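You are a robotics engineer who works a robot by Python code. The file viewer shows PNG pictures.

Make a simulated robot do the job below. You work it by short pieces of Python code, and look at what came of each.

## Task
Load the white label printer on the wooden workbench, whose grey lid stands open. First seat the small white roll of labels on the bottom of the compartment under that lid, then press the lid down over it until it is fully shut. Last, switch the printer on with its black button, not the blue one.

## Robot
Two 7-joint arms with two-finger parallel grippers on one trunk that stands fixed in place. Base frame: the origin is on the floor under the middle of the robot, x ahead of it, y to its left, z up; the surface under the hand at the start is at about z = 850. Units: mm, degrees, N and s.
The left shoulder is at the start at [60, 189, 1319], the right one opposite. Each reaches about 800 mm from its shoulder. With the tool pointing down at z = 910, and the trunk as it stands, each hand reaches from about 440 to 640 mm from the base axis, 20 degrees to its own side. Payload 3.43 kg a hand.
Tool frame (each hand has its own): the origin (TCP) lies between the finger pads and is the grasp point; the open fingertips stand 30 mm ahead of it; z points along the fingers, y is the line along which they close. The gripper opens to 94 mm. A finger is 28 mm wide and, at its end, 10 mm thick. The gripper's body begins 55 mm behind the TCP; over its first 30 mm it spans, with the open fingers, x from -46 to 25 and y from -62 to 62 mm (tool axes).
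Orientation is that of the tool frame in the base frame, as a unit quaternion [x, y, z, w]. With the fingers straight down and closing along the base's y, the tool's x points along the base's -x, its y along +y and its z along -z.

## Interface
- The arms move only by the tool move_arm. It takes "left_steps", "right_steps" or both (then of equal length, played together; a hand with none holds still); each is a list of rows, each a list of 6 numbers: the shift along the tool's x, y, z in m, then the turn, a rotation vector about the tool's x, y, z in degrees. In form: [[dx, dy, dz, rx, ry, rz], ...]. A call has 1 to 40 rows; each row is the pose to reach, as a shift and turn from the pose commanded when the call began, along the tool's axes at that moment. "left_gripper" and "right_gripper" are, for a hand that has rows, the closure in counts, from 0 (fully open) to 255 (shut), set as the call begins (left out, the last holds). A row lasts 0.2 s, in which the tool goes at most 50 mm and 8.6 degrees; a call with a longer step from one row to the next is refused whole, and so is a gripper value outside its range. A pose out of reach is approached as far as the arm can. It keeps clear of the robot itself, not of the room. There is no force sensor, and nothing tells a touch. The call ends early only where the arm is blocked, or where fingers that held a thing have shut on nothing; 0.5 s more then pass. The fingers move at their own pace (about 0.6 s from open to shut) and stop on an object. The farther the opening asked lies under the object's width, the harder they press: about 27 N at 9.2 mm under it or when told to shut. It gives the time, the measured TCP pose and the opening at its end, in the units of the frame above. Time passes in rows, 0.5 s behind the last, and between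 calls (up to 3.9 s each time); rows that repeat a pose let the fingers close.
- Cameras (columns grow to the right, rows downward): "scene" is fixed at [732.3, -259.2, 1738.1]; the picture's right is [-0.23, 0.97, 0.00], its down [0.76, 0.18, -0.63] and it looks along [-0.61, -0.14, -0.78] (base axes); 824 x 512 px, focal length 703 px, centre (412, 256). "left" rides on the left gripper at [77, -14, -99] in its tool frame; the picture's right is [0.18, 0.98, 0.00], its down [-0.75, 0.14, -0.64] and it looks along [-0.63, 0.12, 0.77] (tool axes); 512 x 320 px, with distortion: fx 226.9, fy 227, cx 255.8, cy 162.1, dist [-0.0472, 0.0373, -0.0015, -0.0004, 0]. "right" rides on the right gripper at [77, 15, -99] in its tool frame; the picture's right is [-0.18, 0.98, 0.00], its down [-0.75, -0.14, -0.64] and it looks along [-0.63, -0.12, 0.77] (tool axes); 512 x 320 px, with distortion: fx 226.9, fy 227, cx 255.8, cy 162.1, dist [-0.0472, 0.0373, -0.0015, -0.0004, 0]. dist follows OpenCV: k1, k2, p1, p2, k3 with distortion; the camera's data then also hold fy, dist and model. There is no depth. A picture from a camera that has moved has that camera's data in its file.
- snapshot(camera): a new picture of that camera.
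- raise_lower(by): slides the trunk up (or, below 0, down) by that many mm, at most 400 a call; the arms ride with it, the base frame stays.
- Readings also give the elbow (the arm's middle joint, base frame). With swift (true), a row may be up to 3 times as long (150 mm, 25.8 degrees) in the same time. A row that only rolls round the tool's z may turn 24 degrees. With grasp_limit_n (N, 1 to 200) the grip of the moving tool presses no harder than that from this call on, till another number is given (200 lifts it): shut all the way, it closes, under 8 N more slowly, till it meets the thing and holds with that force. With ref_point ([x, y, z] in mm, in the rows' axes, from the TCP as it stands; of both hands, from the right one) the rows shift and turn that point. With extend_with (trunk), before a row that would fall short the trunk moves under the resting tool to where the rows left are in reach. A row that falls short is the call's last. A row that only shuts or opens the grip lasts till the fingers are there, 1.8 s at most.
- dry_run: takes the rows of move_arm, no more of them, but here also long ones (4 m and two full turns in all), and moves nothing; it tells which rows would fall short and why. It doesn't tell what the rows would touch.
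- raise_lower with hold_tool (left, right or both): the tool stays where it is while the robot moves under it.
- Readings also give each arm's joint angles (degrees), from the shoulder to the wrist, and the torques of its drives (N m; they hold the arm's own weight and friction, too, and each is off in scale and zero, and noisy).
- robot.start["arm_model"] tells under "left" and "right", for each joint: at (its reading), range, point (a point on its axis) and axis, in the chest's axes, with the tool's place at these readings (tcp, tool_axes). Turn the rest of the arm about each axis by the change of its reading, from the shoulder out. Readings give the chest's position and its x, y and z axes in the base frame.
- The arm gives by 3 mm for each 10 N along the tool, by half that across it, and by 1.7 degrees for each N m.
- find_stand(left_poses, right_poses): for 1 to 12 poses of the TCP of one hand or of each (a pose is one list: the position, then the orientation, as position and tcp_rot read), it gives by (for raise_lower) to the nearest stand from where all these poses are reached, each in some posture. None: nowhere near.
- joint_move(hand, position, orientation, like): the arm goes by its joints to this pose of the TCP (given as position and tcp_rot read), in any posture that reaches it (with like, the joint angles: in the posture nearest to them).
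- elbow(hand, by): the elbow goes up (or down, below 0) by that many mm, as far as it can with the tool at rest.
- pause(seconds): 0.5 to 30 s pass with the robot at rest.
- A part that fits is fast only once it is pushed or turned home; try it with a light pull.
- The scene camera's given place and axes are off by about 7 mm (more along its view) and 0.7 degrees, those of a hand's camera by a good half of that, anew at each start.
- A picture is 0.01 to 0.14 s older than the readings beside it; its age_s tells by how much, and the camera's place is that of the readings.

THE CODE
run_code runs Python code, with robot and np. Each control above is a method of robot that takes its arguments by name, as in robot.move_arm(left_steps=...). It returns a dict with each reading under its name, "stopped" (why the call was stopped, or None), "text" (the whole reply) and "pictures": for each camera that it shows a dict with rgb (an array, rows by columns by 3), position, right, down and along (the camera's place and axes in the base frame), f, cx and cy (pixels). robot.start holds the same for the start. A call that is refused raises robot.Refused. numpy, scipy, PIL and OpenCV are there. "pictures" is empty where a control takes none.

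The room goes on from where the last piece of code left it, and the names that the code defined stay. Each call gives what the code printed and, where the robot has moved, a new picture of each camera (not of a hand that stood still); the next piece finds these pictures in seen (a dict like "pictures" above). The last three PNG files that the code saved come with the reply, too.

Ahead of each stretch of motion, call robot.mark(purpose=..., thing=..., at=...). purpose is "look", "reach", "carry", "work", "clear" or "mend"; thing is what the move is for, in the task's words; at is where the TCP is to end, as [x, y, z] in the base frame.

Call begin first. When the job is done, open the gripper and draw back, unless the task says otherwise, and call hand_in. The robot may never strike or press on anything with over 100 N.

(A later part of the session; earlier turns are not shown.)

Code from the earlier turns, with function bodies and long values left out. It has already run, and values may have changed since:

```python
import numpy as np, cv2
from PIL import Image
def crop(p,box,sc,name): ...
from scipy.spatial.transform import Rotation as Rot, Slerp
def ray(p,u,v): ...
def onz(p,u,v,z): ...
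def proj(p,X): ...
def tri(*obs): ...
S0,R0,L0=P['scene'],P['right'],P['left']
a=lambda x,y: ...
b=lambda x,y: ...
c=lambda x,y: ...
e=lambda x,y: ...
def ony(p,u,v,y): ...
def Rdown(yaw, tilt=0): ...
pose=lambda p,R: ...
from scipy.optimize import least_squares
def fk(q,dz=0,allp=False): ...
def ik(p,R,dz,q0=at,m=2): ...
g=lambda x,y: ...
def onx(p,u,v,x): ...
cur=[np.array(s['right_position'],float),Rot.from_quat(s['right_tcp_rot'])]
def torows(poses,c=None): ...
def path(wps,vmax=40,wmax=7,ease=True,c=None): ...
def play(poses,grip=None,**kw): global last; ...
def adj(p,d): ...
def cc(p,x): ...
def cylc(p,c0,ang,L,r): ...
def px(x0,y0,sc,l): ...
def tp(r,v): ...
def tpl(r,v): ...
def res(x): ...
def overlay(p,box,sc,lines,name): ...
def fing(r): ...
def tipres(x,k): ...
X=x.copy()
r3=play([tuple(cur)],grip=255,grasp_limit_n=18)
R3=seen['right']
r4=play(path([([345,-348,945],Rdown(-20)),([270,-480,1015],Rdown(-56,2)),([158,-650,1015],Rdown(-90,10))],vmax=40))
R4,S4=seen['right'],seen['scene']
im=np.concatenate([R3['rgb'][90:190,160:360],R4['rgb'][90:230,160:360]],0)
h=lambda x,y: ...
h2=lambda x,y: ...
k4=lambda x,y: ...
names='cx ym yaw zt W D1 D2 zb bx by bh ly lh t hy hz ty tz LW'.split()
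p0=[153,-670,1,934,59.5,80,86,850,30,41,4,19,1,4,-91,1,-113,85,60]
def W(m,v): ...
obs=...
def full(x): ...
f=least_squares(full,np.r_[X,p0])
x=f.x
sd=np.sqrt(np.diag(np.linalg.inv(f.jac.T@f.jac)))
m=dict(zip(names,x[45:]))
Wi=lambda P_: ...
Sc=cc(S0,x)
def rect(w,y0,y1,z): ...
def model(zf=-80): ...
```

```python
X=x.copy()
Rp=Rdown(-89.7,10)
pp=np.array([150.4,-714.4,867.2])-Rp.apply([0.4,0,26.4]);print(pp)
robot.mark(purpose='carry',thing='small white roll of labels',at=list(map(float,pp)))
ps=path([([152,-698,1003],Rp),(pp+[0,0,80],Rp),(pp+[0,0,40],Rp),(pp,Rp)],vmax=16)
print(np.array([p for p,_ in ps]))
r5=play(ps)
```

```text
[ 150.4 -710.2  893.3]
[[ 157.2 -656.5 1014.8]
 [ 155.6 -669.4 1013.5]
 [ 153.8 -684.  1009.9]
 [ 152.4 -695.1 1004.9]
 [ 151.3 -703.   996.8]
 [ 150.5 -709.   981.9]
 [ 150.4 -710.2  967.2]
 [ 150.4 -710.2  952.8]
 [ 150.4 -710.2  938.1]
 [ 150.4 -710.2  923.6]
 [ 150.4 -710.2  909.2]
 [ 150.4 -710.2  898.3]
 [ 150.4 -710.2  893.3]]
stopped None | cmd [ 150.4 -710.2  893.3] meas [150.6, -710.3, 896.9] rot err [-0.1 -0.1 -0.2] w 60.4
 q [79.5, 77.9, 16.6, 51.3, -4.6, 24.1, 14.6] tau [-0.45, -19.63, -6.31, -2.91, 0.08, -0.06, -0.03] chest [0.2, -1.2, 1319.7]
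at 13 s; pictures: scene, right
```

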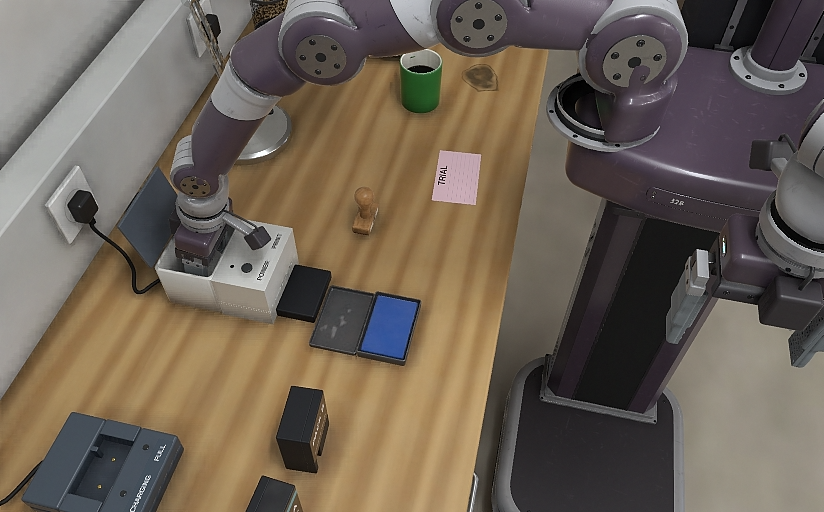

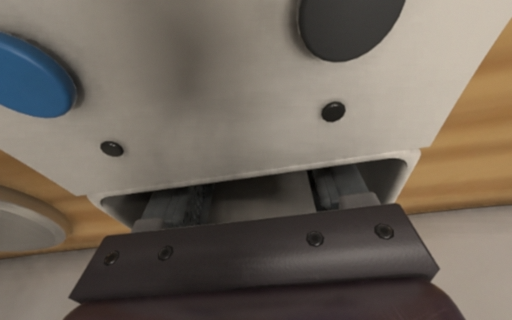

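```python
R5,S5=seen['right'],seen['scene']
overlay(cc(R5,X),(0,0,512,260),3,model()[:2],'a.png')
crop(S5,(140,190,300,330),8,'b.png')
rr=robot.snapshot(camera='right');print(rr['text'])
```

```text
taken
at 13 s; pictures: a.png, b.png
```

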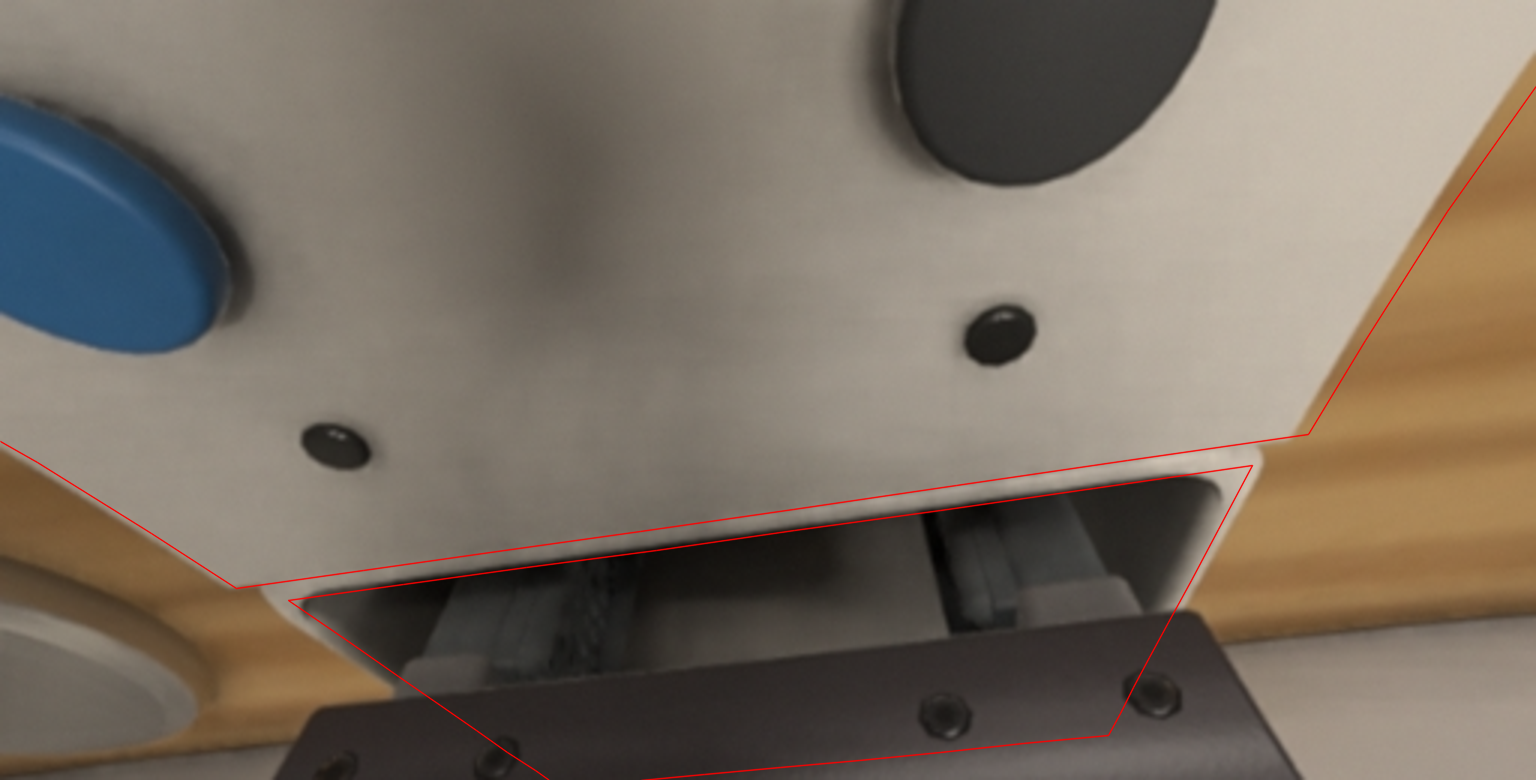

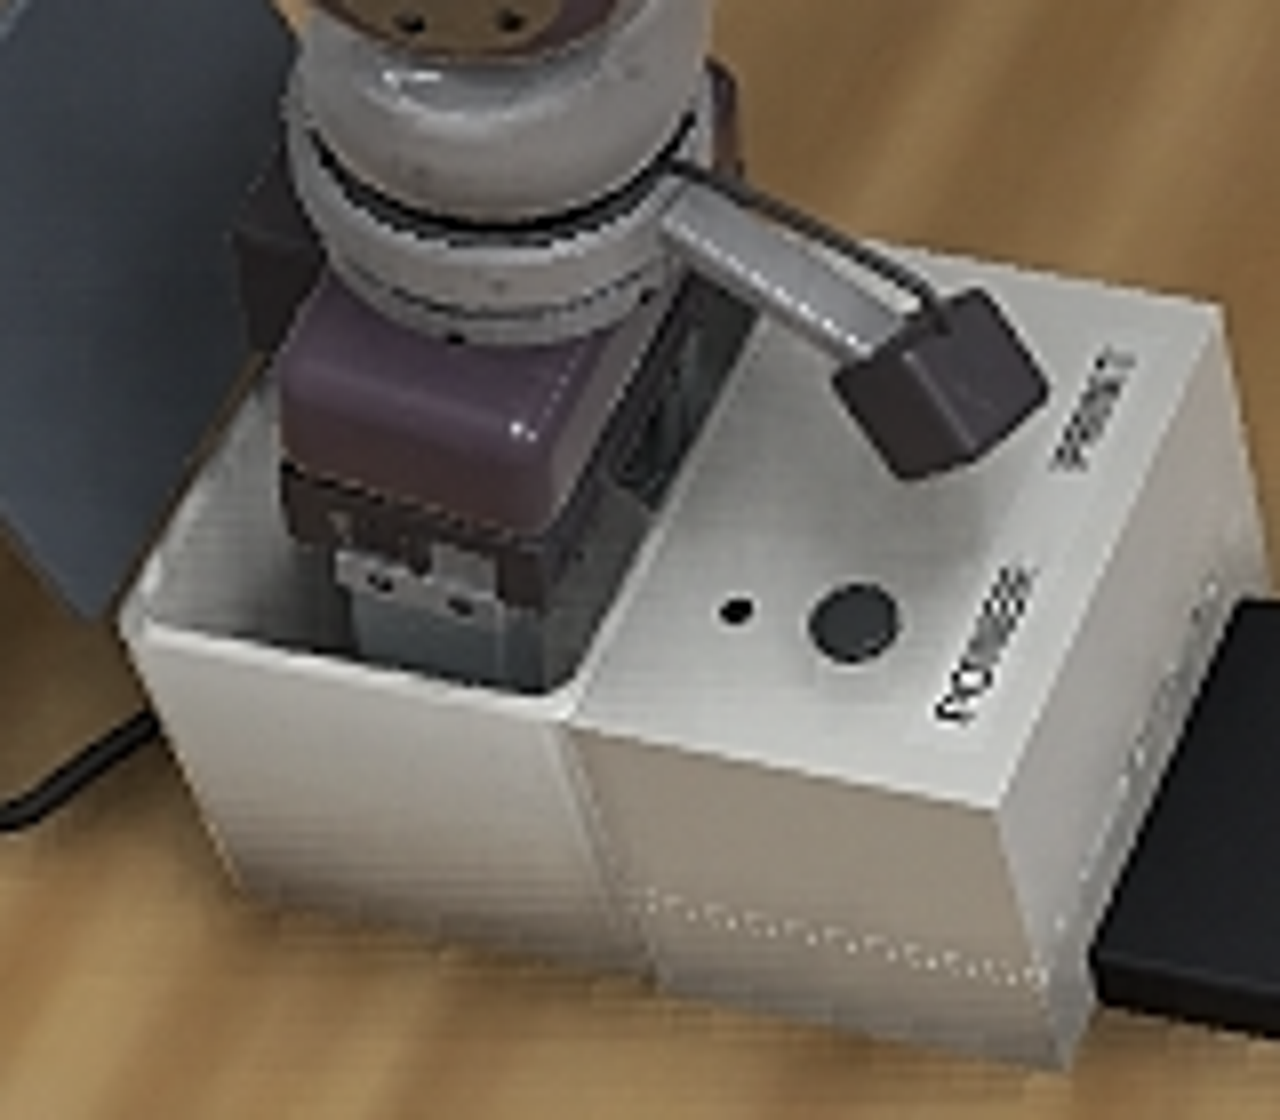

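```python
robot.mark(purpose='clear',thing='small white roll of labels',at=[150.5,-722,1045])
ps=[tuple(cur)]*3+path([(pp+[0,0,40],Rp),(pp+[0,0,85],Rp),([150.5,-722,1045],Rdown(-89.7,14))],vmax=26)
r6=play(ps,grip=67)
```

```text
stopped None | cmd [ 150.5 -722.  1045. ] meas [150.5, -720.5, 1045.9] rot err [-0.1 -0.1 -0. ] w 69.2
 q [79.5, 52.5, 19.5, 68.0, -5.3, 26.2, 14.8] tau [-0.57, -23.13, -8.66, -4.59, 0.02, -0.29, -0.01] chest [1.4, -3.5, 1318.6]
at 16 s; pictures: scene, right
```

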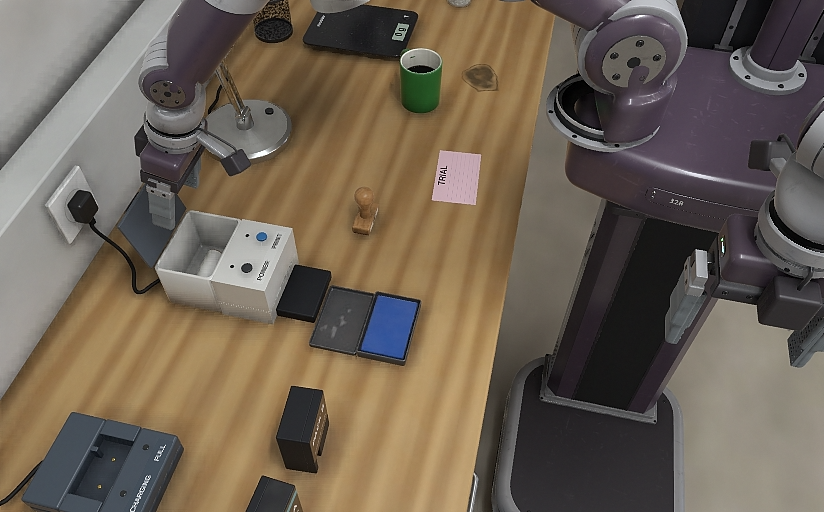

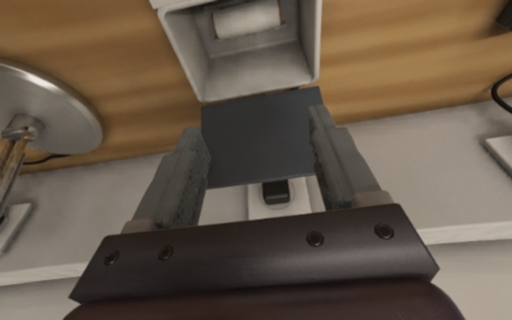

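```python
R6,S6=seen['right'],seen['scene']
crop(R6,(150,0,330,110),8,'a.png')
overlay(cc(R6,X),(140,0,370,230),5,model(),'b.png')
crop(S6,(60,160,250,310),7,'c.png')
```

```text
at 16 s; pictures: a.png, b.png, c.png
```

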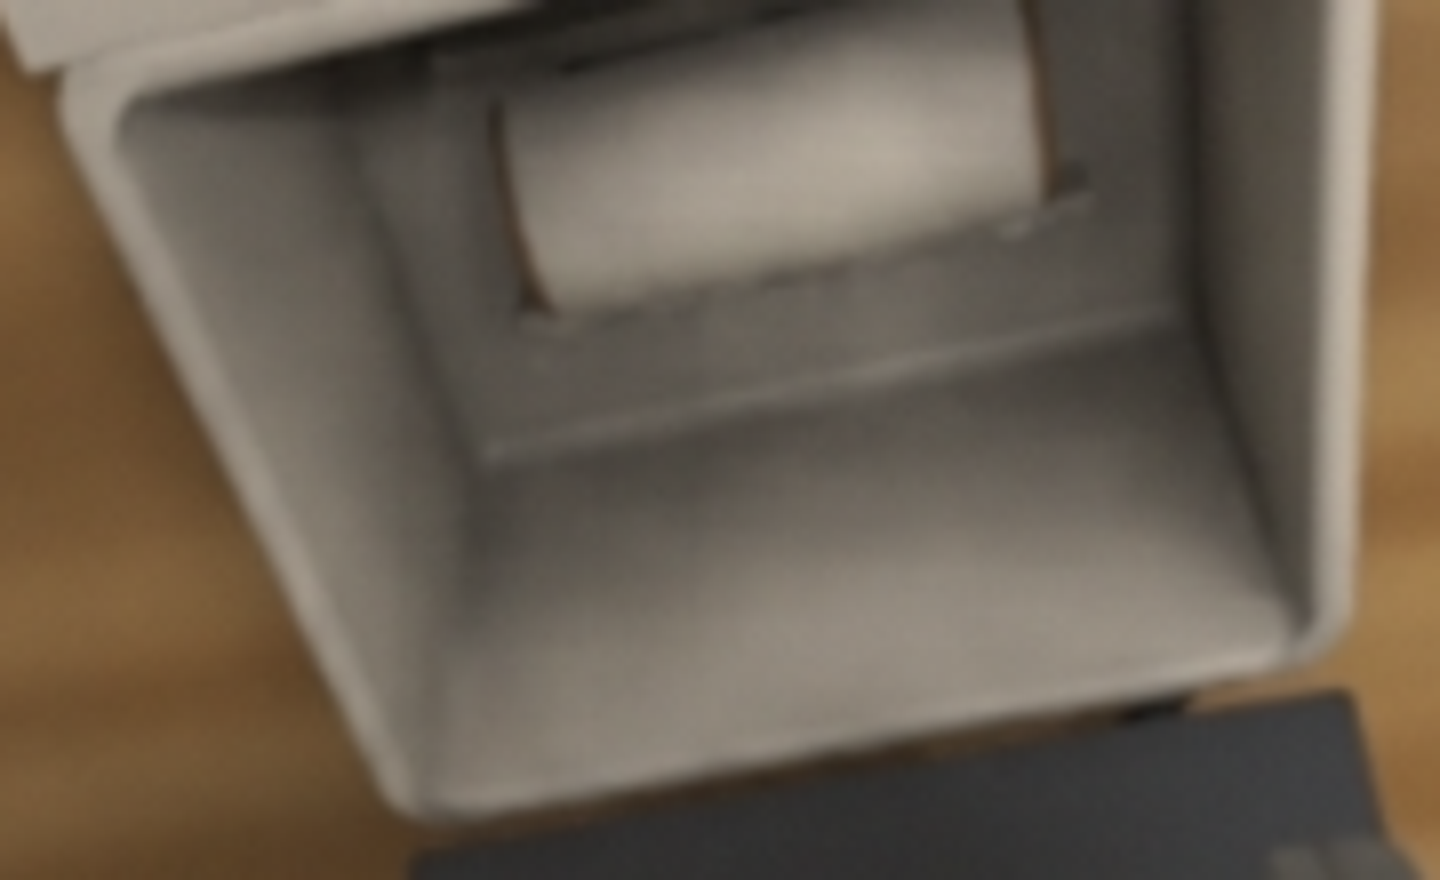

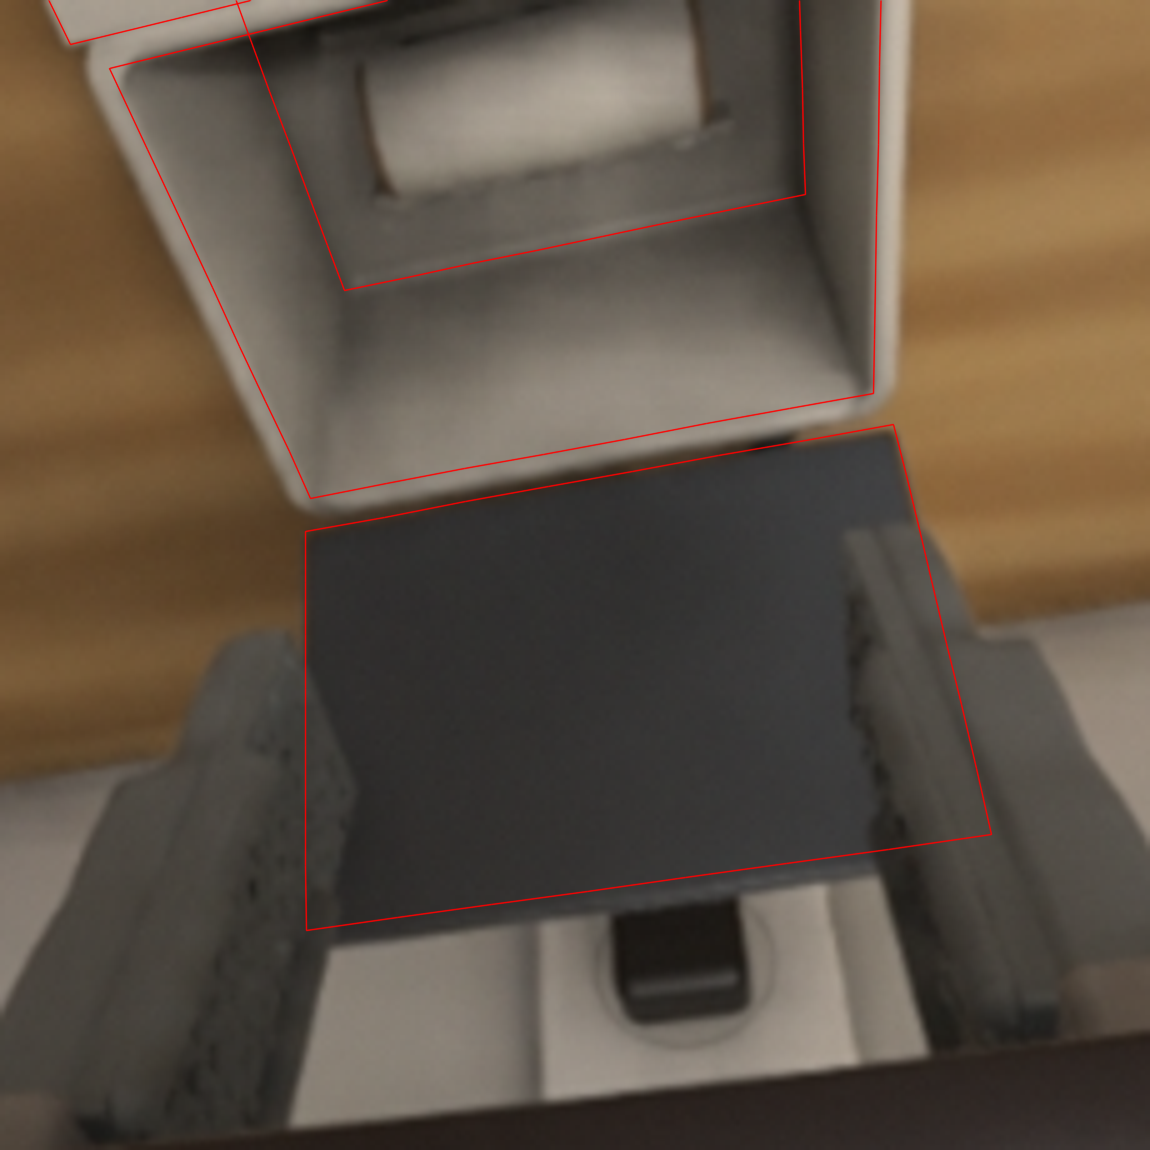

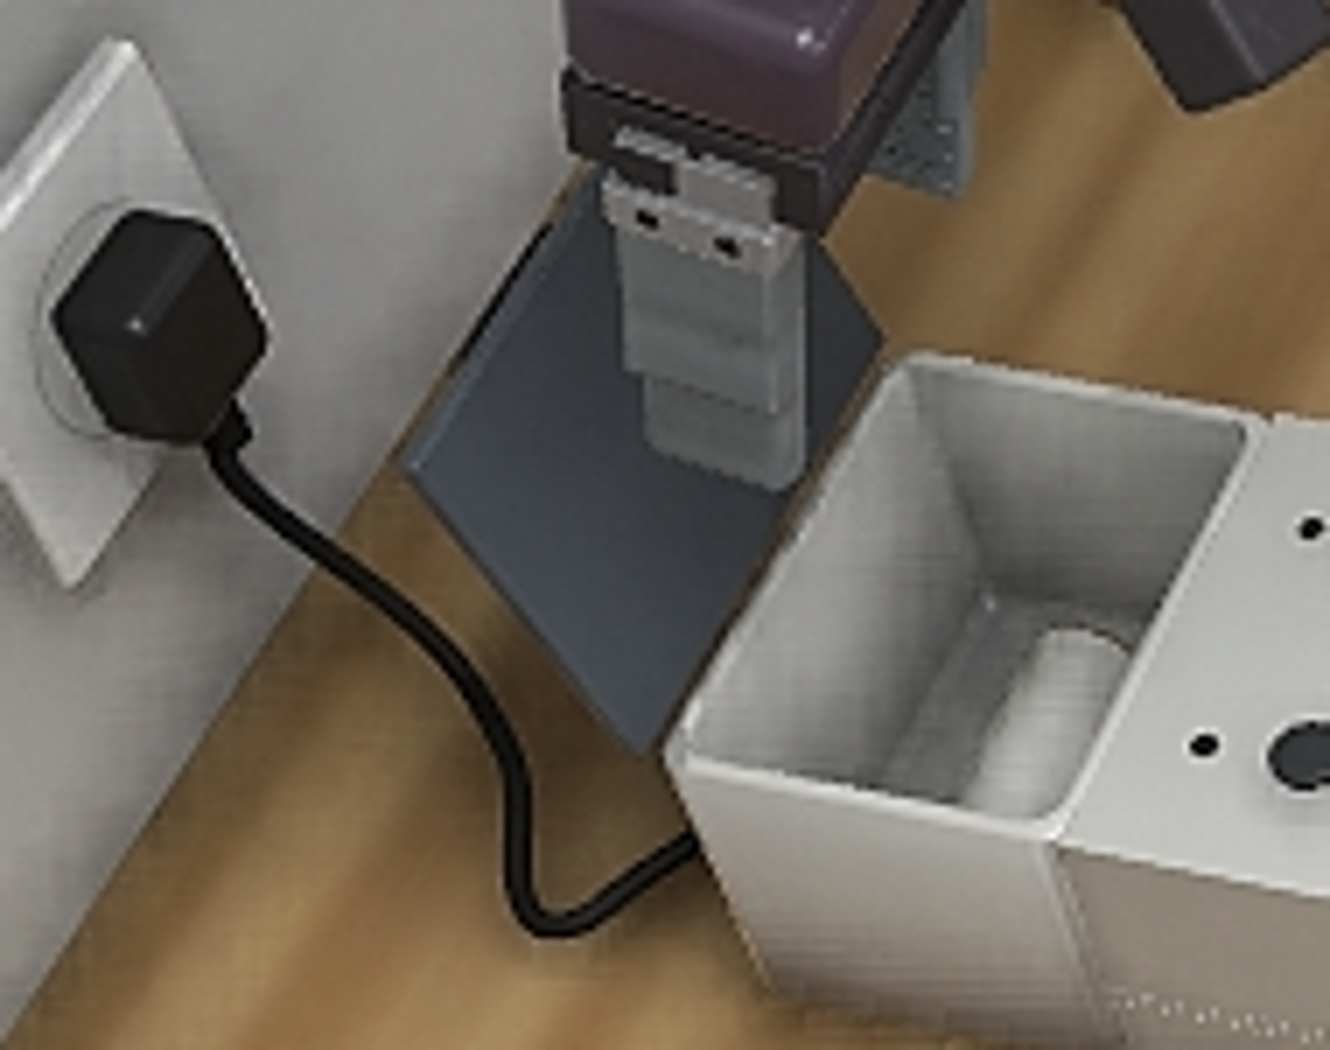

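```python
Rc,Sc=cc(R6,X),cc(S6,X)
print('plug',tri((Rc,140+738/5-.5,975/5-.5),(Sc,60+138/7-.5,160+325/7-.5)))
def ring(c0,r): 
    t=np.linspace(0,2*np.pi,25);return np.array(c0)+np.stack([0*t,r*np.cos(t),r*np.sin(t)],1)
rings=[ring([150.4+d,-715,868],13.3) for d in(-32,32)]
overlay(Rc,(170,0,320,70),9,rings,'a.png');overlay(Sc,(180,230,240,290),16,rings,'b.png')
Kt=np.array([14,0,30.])
def Kpose(y,z,tilt,xx=150.5):
    R=Rdown(-89.7,tilt);return (np.array([xx,y,z])-R.apply(Kt),R)
H=np.array([-760.5,934.5])
def arc(th,rho=73):
    tilt=np.interp(th,[0,105],[5,20]);t=np.radians(th)
    d=4.5+(88-rho)*np.tan(np.radians(max(0,th-(90-tilt))))
    k=H+rho*np.array([np.cos(t),np.sin(t)])+d*np.array([-np.sin(t),np.cos(t)])
    return Kpose(*k,tilt)
app=path([Kpose(-755,1034,18),Kpose(-800,1033,20),Kpose(-806,1018,20),Kpose(-802,1002,20)],vmax=25)
cl=[arc(t) for t in (105,97,88,78,68,58,48,38,29,21,14,8,4,0)]
print(np.array([p+R.apply(Kt) for p,R in app+cl]))
print(robot.dry_run(right_steps=torows(app+cl))['text'])
```

```text
plug (array([ 165.8, -879.6,  987.4]), [0.3, 0.3])
[[ 150.5 -722.6 1018.5]
 [ 150.5 -738.1 1029.4]
 [ 150.5 -760.4 1034. ]
 [ 150.5 -786.9 1033.6]
 [ 150.5 -803.7 1028.1]
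 [ 150.5 -805.1 1009.9]
 [ 150.5 -802.  1002. ]
 [ 150.5 -793.9 1001.1]
 [ 150.5 -781.1 1005.5]
 [ 150.5 -766.6 1007.8]
 [ 150.5 -750.8 1007.1]
 [ 150.5 -737.3 1003.9]
 [ 150.5 -725.6  998.8]
 [ 150.5 -715.   991.8]
 [ 150.5 -705.7  983. ]
 [ 150.5 -698.8  973.8]
 [ 150.5 -694.   964.9]
 [ 150.5 -690.8  956.5]
 [ 150.5 -688.8  949.1]
 [ 150.5 -688.   944.1]
 [ 150.5 -687.5  939. ]]
every row is in reach
at 16 s; pictures: scene, a.png, b.png
```

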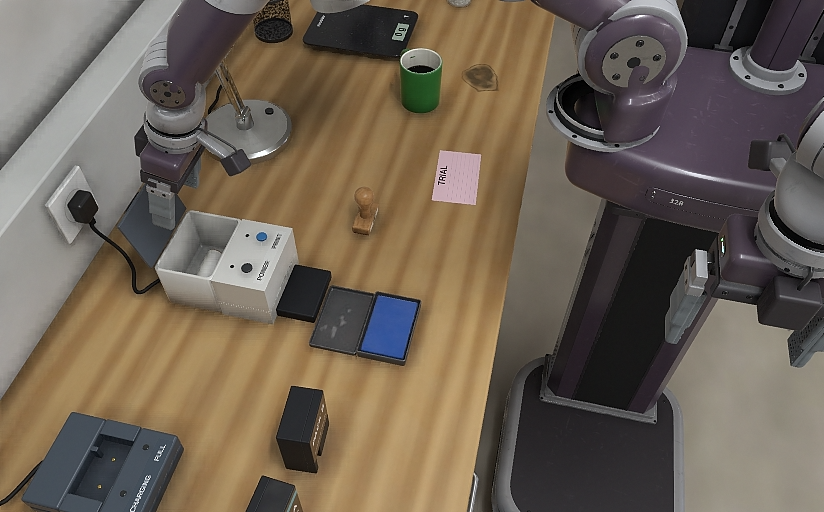

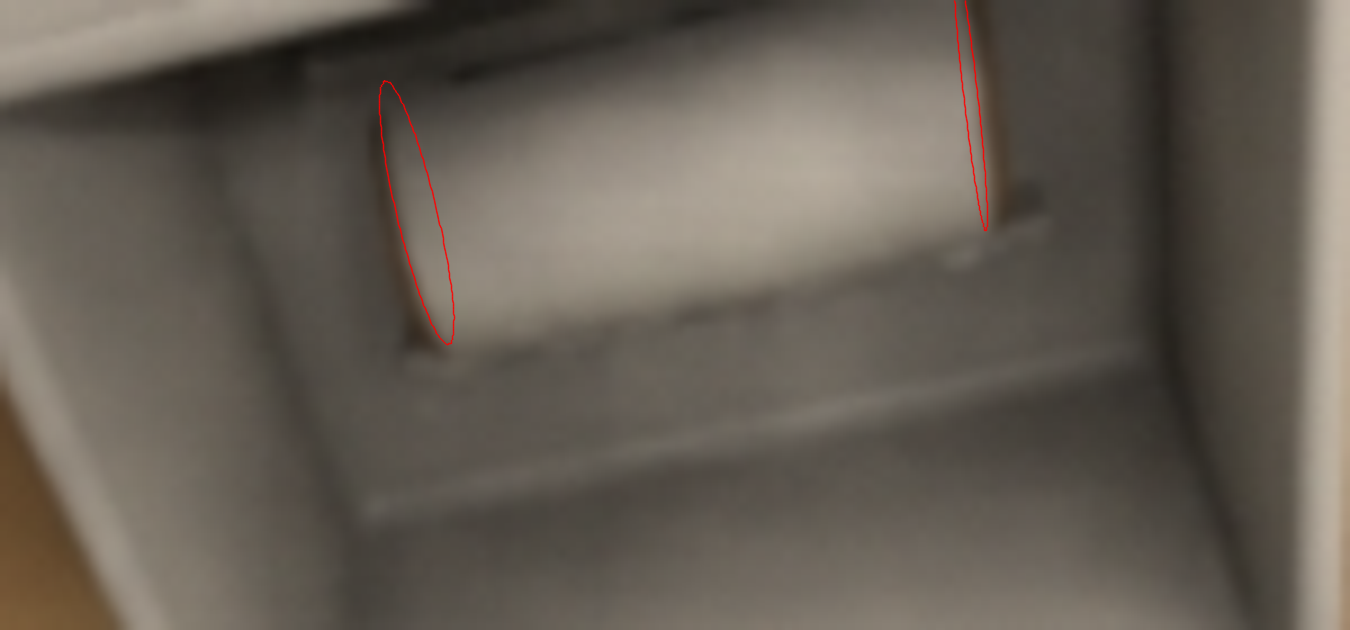

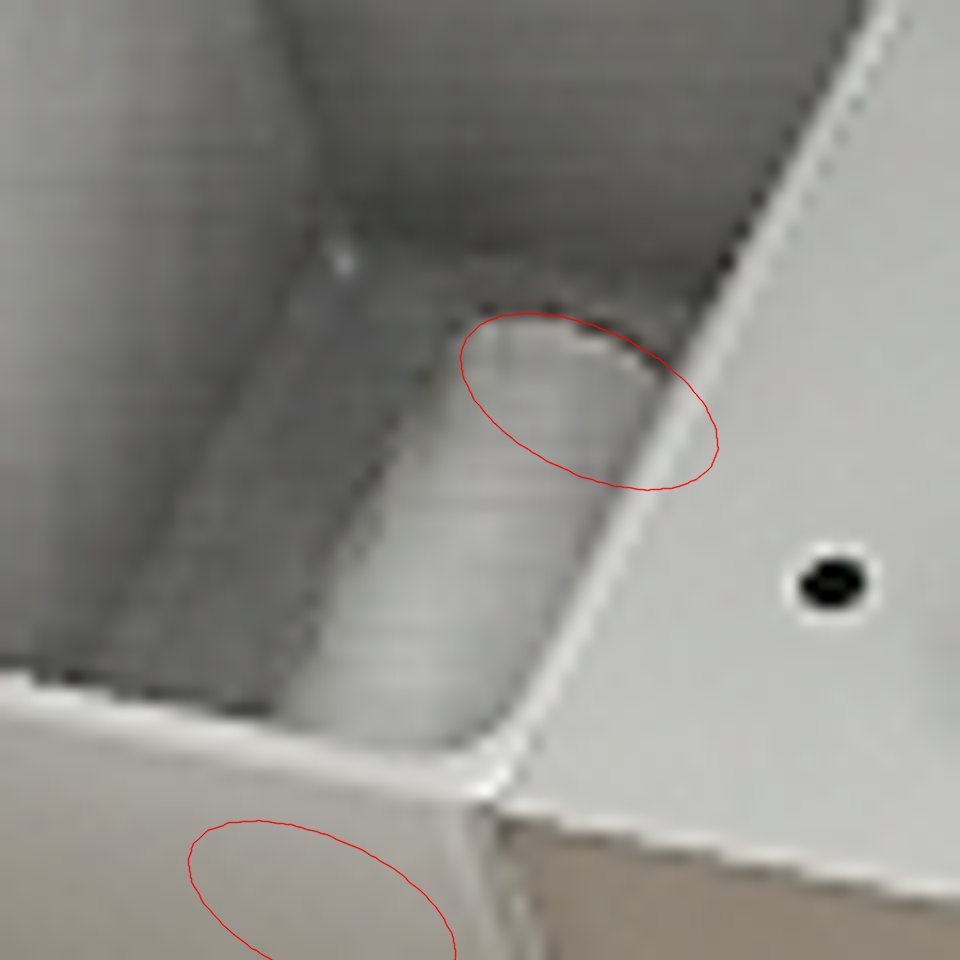

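```python
robot.mark(purpose='reach',thing='grey lid of the label printer',at=list(map(float,app[-1][0])))
r7=play(app)
```

```text
stopped None | cmd [ 150.5 -804.9 1035. ] meas [150.7, -805.1, 1036.7] rot err [ 0.  -0.1 -0.2] w 69.2
 q [80.7, 70.8, 9.4, 46.2, -5.4, 33.8, 13.0] tau [0.49, -26.1, -9.08, -5.56, -0.04, -0.51, -0.05] chest [1.5, -3.8, 1318.6]
at 17 s; pictures: scene, right
```

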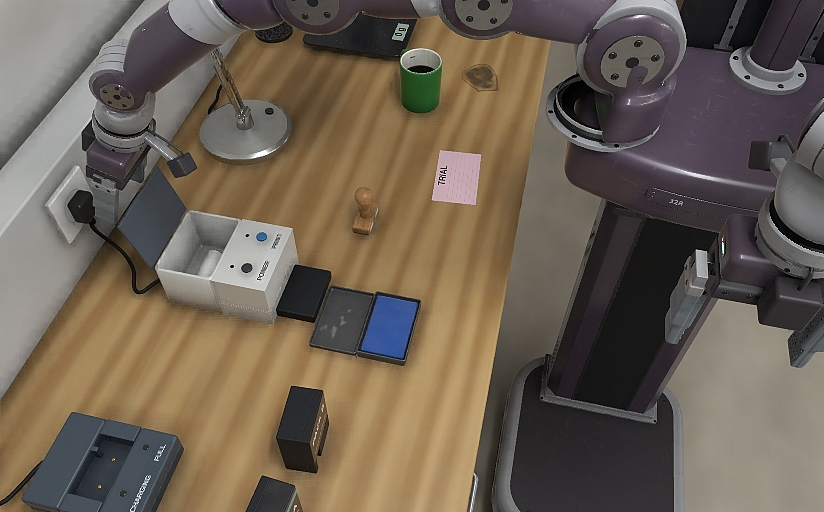

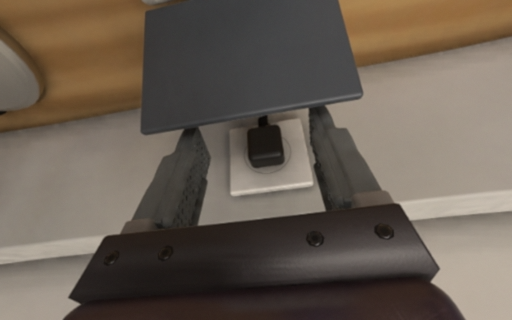

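```python
R7=seen['right']
cl=[arc(t) for t in (105,97,88,78,68,58,48,38,29,21,14,8,3.5)]+[Kpose(-687.5,938.5,5),Kpose(-687.5,934,5)]
robot.mark(purpose='work',thing='grey lid of the label printer',at=list(map(float,cl[-1][0])))
r8=play(cl)
print('K',tp(r8,Kt))
```

```text
stopped None | cmd [ 150.6 -698.8  965.1] meas [150.9, -698.4, 973.0] rot err [-0.3  0.  -0.1] w 69.2
 q [79.5, 65.1, 18.2, 59.1, -1.8, 32.2, 11.7] tau [-0.05, -13.47, -4.24, -1.58, 0.05, -0.08, 0.0] chest [0.2, -1.0, 1318.6]
K [ 150.8 -687.3  941.8]
at 21 s; pictures: scene, right
```

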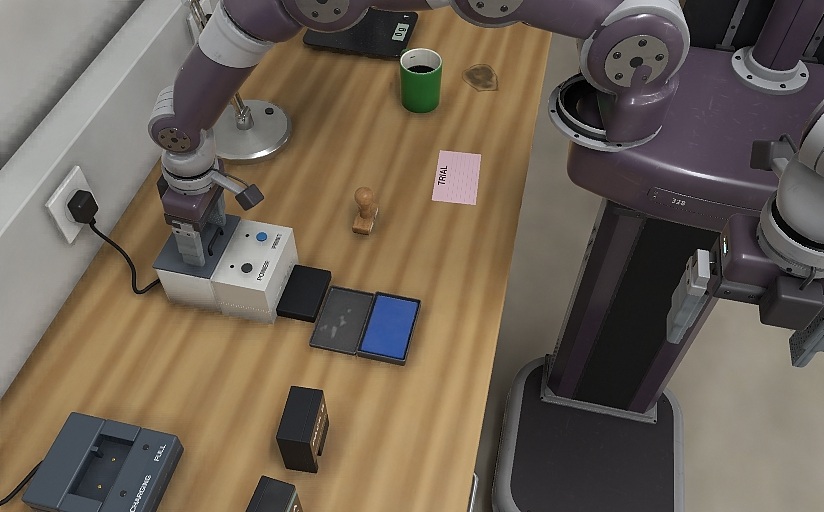

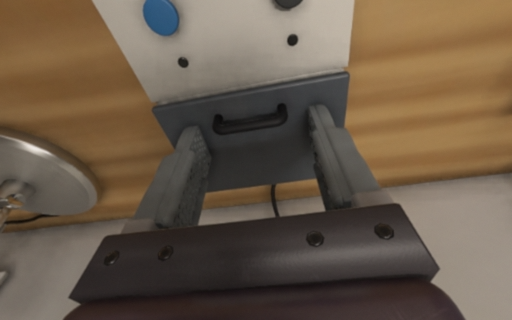

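```python
R8,S8=seen['right'],seen['scene']
crop(R8,(135,25,365,205),6,'a.png')
crop(S8,(145,205,255,320),11,'b.png')
crop(R7,(130,0,370,145),6,'c.png')
```

```text
at 21 s; pictures: a.png, b.png, c.png
```

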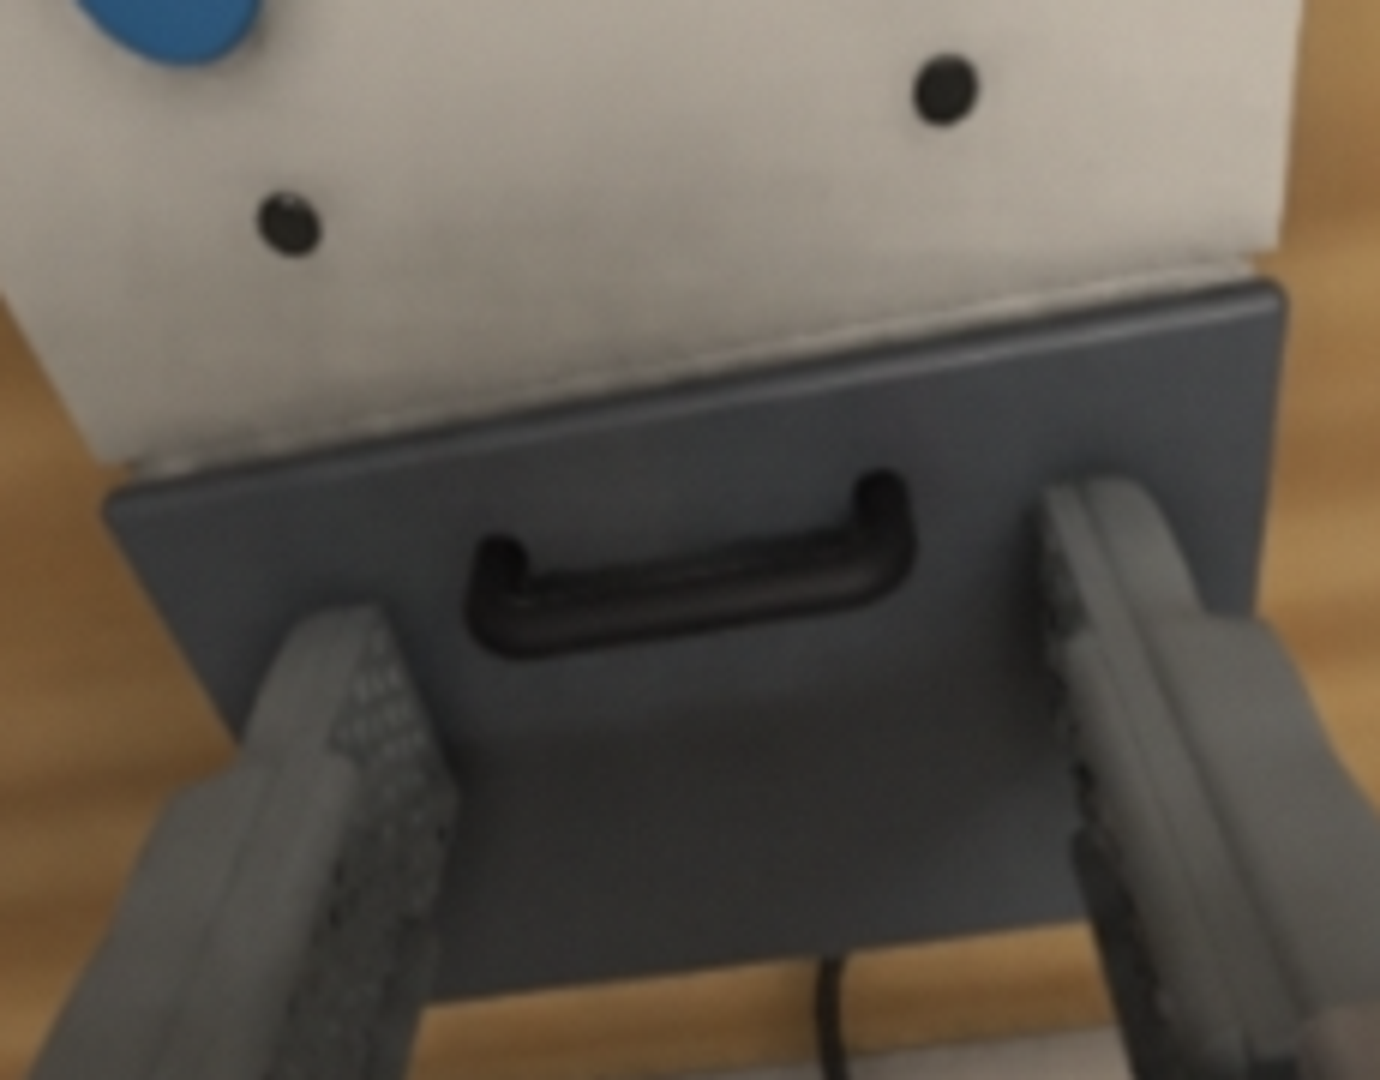

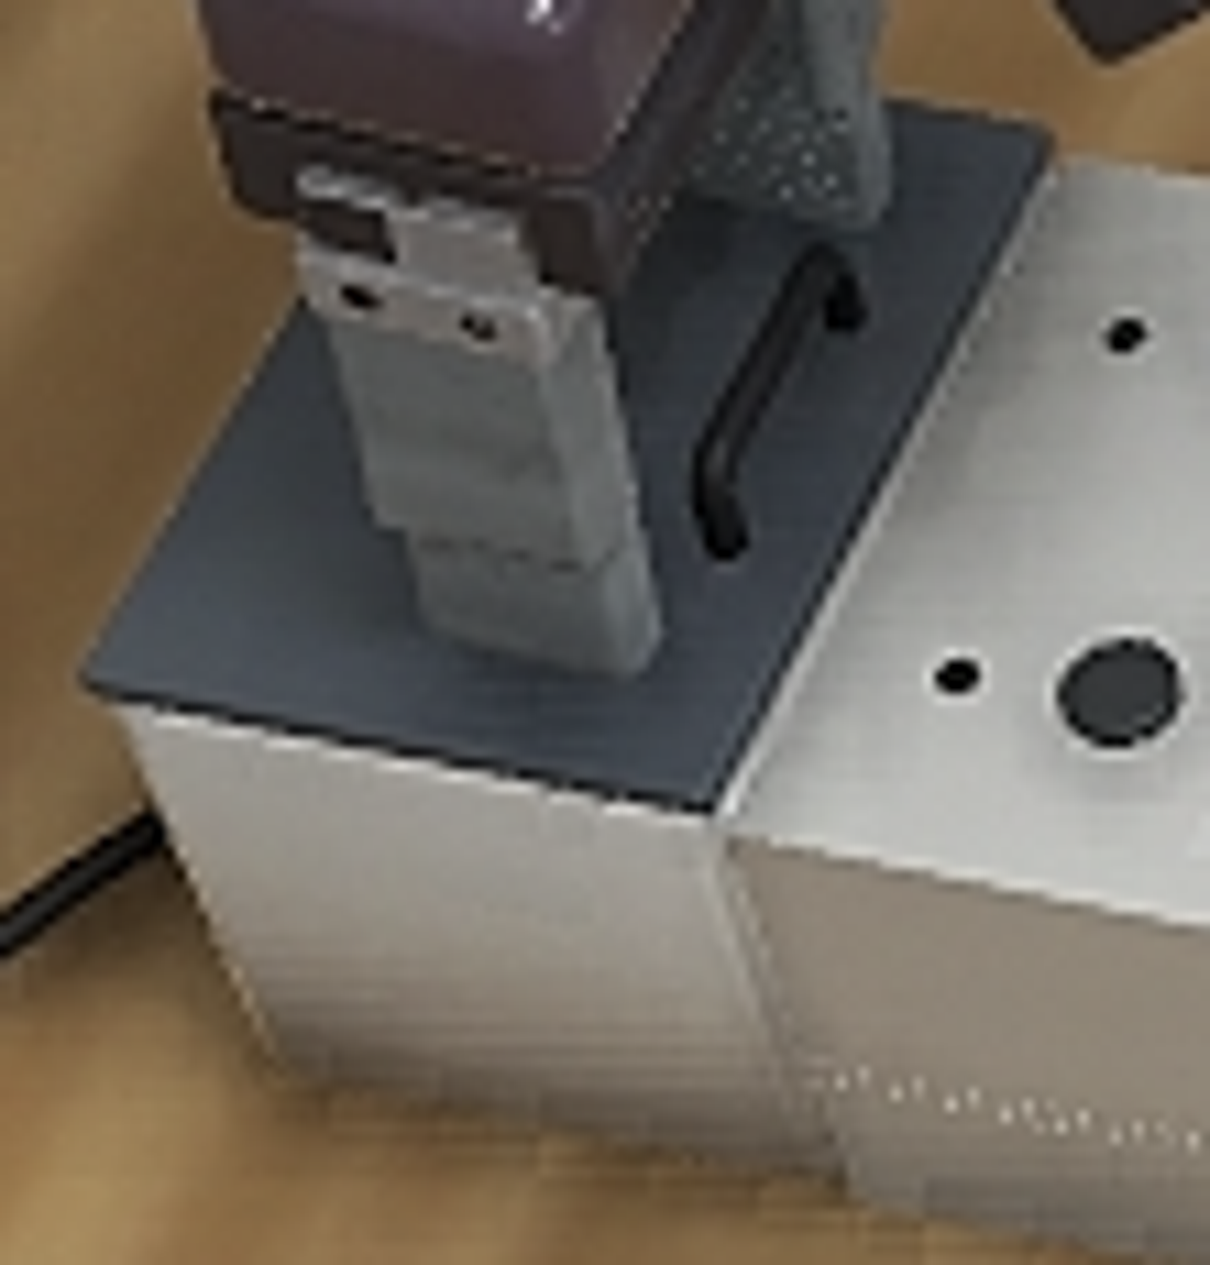

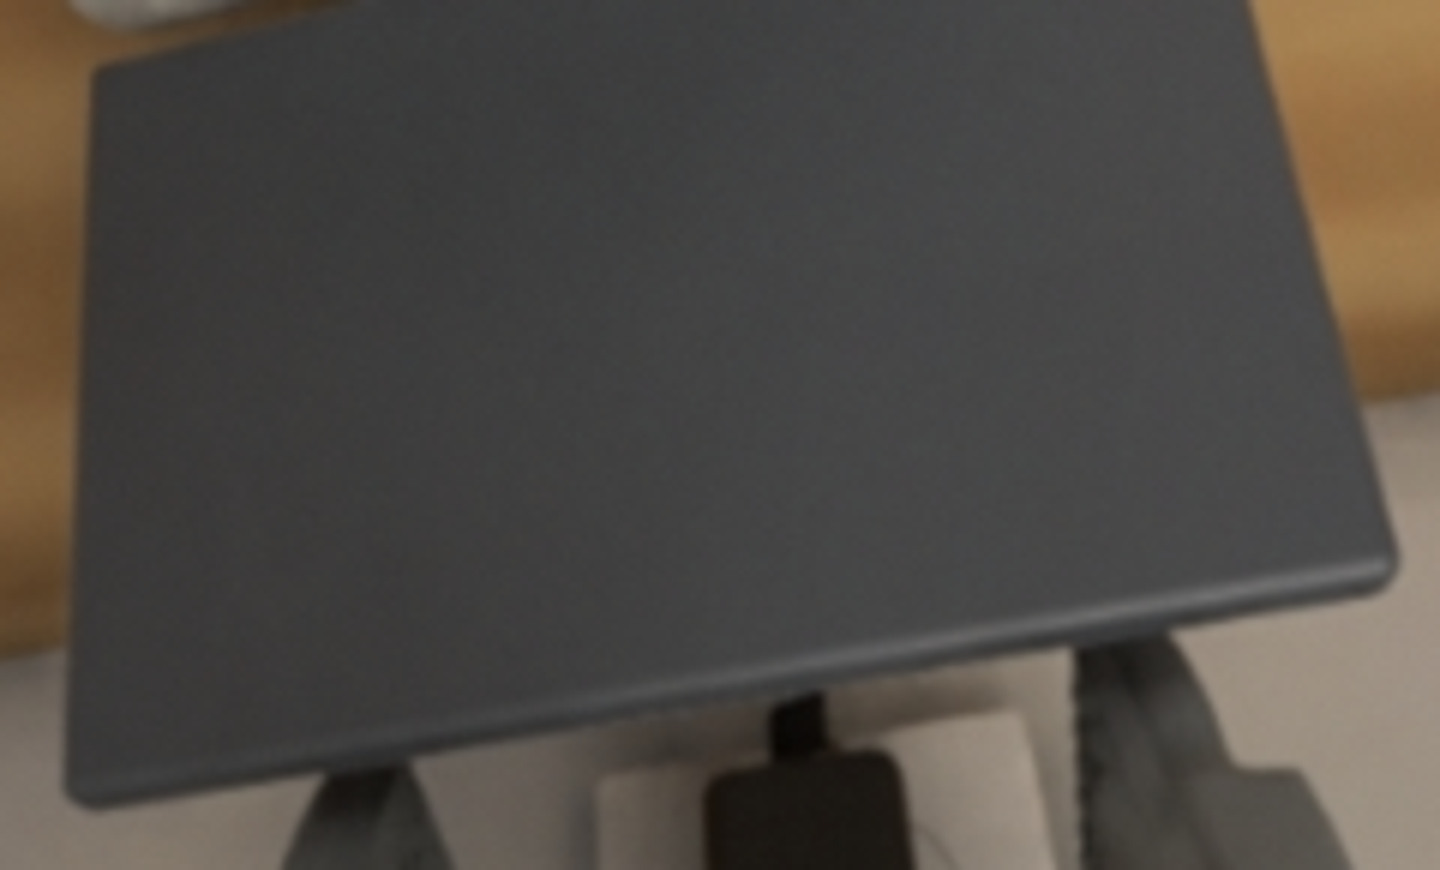

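```python
q8=lambda x,y:(cc(R8,X),135+x/6-.5,25+y/6-.5)
s8=lambda x,y:(cc(S8,X),145+x/11-.5,205+y/11-.5)
print('front +x corner',tri(q8(1285,298),s8(712,795)),' body corner',tri(q8(1279,250),s8(727,838)))
print('front -x corner',tri(q8(102,512),s8(1050,128)),' body corner',tri(q8(101,466),s8(1066,155)))
print('leds',tri(q8(945,90),s8(957,675)),tri(q8(290,223),s8(1126,333)))
# sub-pixel side edge of lid vs. top edge of the front block
G=np.mean([robot.snapshot(camera='scene')['pictures']['scene']['rgb'].astype(float).mean(2) for _ in range(3)],0)
def edge(us,v0,sign):
    o=[]
    for u in us:
        v=int(round(v0(u)));d=np.clip(sign*np.diff(G[v-3:v+4,u]),0,None)**2;o.append((u,v-2.5+(d*np.arange(6)).sum()/d.sum()))
    return np.array(o)
E1=edge(range(159,207),lambda u:269+(u-157)*.185,1);E2=edge(range(214,262),lambda u:280.7+(u-211)*.187,-1)
for E in (E1,E2):
    Q=[]
    for u,v in E:
        o,d=ray(cc(S8,X),u,v);o2=Wi(o);d2=Wi(o+d)-o2;Q.append(o2+d2*(60-o2[0])/d2[0])
    Q=np.array(Q);k=np.polyfit(Q[:,1],Q[:,2],1);print('slope deg',round(np.degrees(k[0]),2),'z at ends',np.polyval(k,Q[[0,-1],1]))
```

```text
front +x corner (array([ 210.1, -671.9,  941.4]), [0.8, 0.8])  body corner (array([ 211.5, -670.7,  934.3]), [0.7, 0.7])
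front -x corner (array([  90.5, -673.5,  939.8]), [0.3, 0.3])  body corner (array([  87.4, -673.5,  930.6]), [0.2, 0.2])
leds (array([ 180.8, -650.8,  936. ]), [0.1, 0.1]) (array([ 120.6, -650.7,  936.6]), [0.1, 0.1])
slope deg 0.0 z at ends [1.1 1.1]
slope deg 0.1 z at ends [-1.5 -1.4]
at 21 s; pictures: none, as the robot has not moved
```

```python
robot.mark(purpose='clear',thing='grey lid of the label printer',at=[158,-680,1005])
r9=play(path([([150.8,-697,985],Rdown(-89.7,5)),([158,-680,1005],Rdown(-89.7,3))],vmax=24))
```

```text
stopped None | cmd [ 158. -680. 1005.] meas [158.4, -679.2, 1005.8] rot err [-0.2  0.1  0. ] w 69.2
 q [78.4, 56.9, 20.0, 66.1, -1.2, 33.9, 12.3] tau [0.12, -23.62, -8.3, -3.98, 0.03, 0.0, -0.05] chest [-0.2, -3.4, 1319.1]
at 22 s; pictures: scene, right
```

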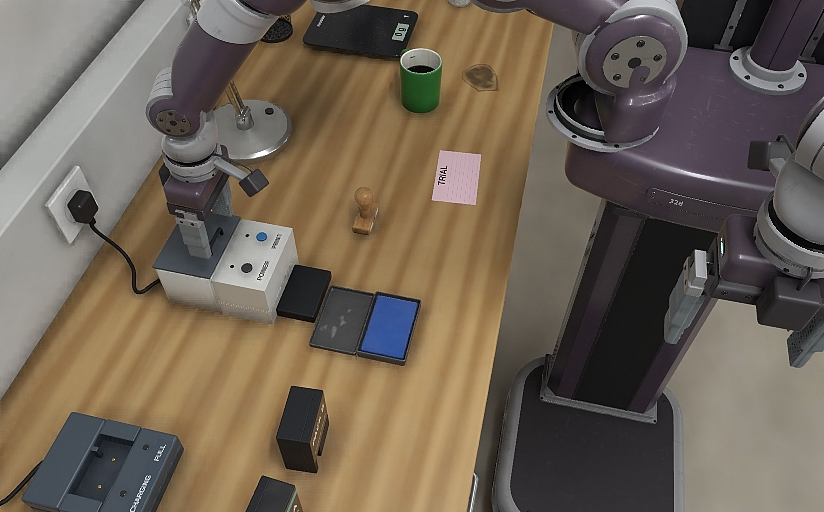

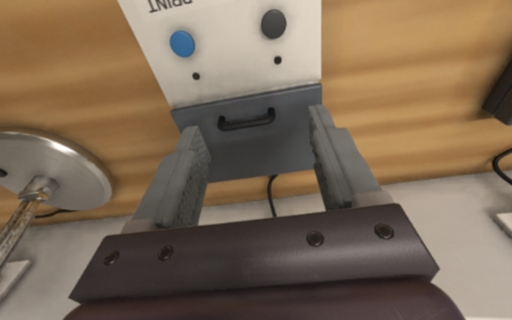

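```python
R9,S9=seen['right'],seen['scene']
def lidcheck(S):
    global G
    G=S['rgb'].astype(float).mean(2);E=edge(range(159,207),lambda u:269+(u-157)*.185,1)
    print('lid edge shift px (back, front)',(E-E1)[:12,1].mean().round(2),(E-E1)[-12:,1].mean().round(2))
lidcheck(S9)
g9=R9['rgb'].mean(2)[5:45,255:295];vv,uu=np.nonzero(g9<110)
print(tri((cc(R9,X),255+uu.mean(),5+vv.mean()+.5),s8(1118,690)))
crop(S9,(145,205,305,330),8,'a.png')
```

```text
lid edge shift px (back, front) -0.0 -0.0
(array([ 179.9, -627.5,  938.7]), [0.7, 0.7])
at 22 s; pictures: a.png
```

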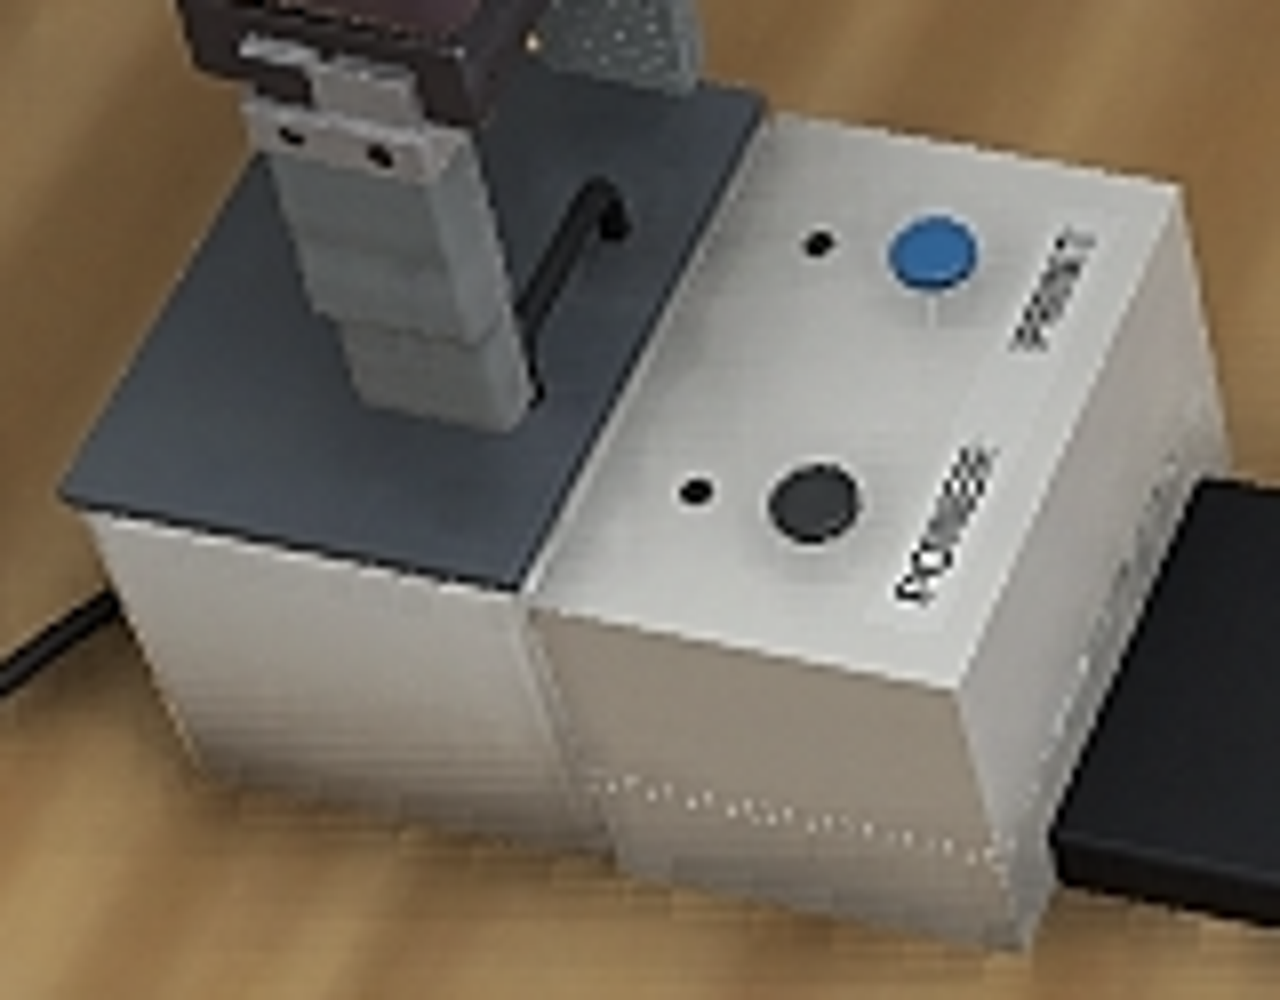

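```python
Rb=Rdown(-89.7,0)
robot.mark(purpose='reach',thing='black button of the label printer',at=[180,-628,984])
r10=play(path([([177,-636,998],Rb),([180,-628,984],Rb)],vmax=22),grip=255)
if not r10['stopped'] and r10['right_width']<4:
    robot.mark(purpose='work',thing='black button of the label printer',at=[180,-628,961])
    r11=play([(np.array([180,-628,z]),Rb) for z in (978,971,965,961)])
```

```text
stopped None | cmd [ 180. -628.  984.] meas [180.2, -626.1, 984.7] rot err [ 0.1  0.1 -0.1] w 26.9
 q [74.6, 53.7, 24.6, 72.7, 0.0, 29.0, 15.2] tau [0.01, -22.16, -7.92, -3.54, -0.02, 0.06, 0.0] chest [0.6, -3.2, 1318.5]
at 24 s; pictures: scene, right
```

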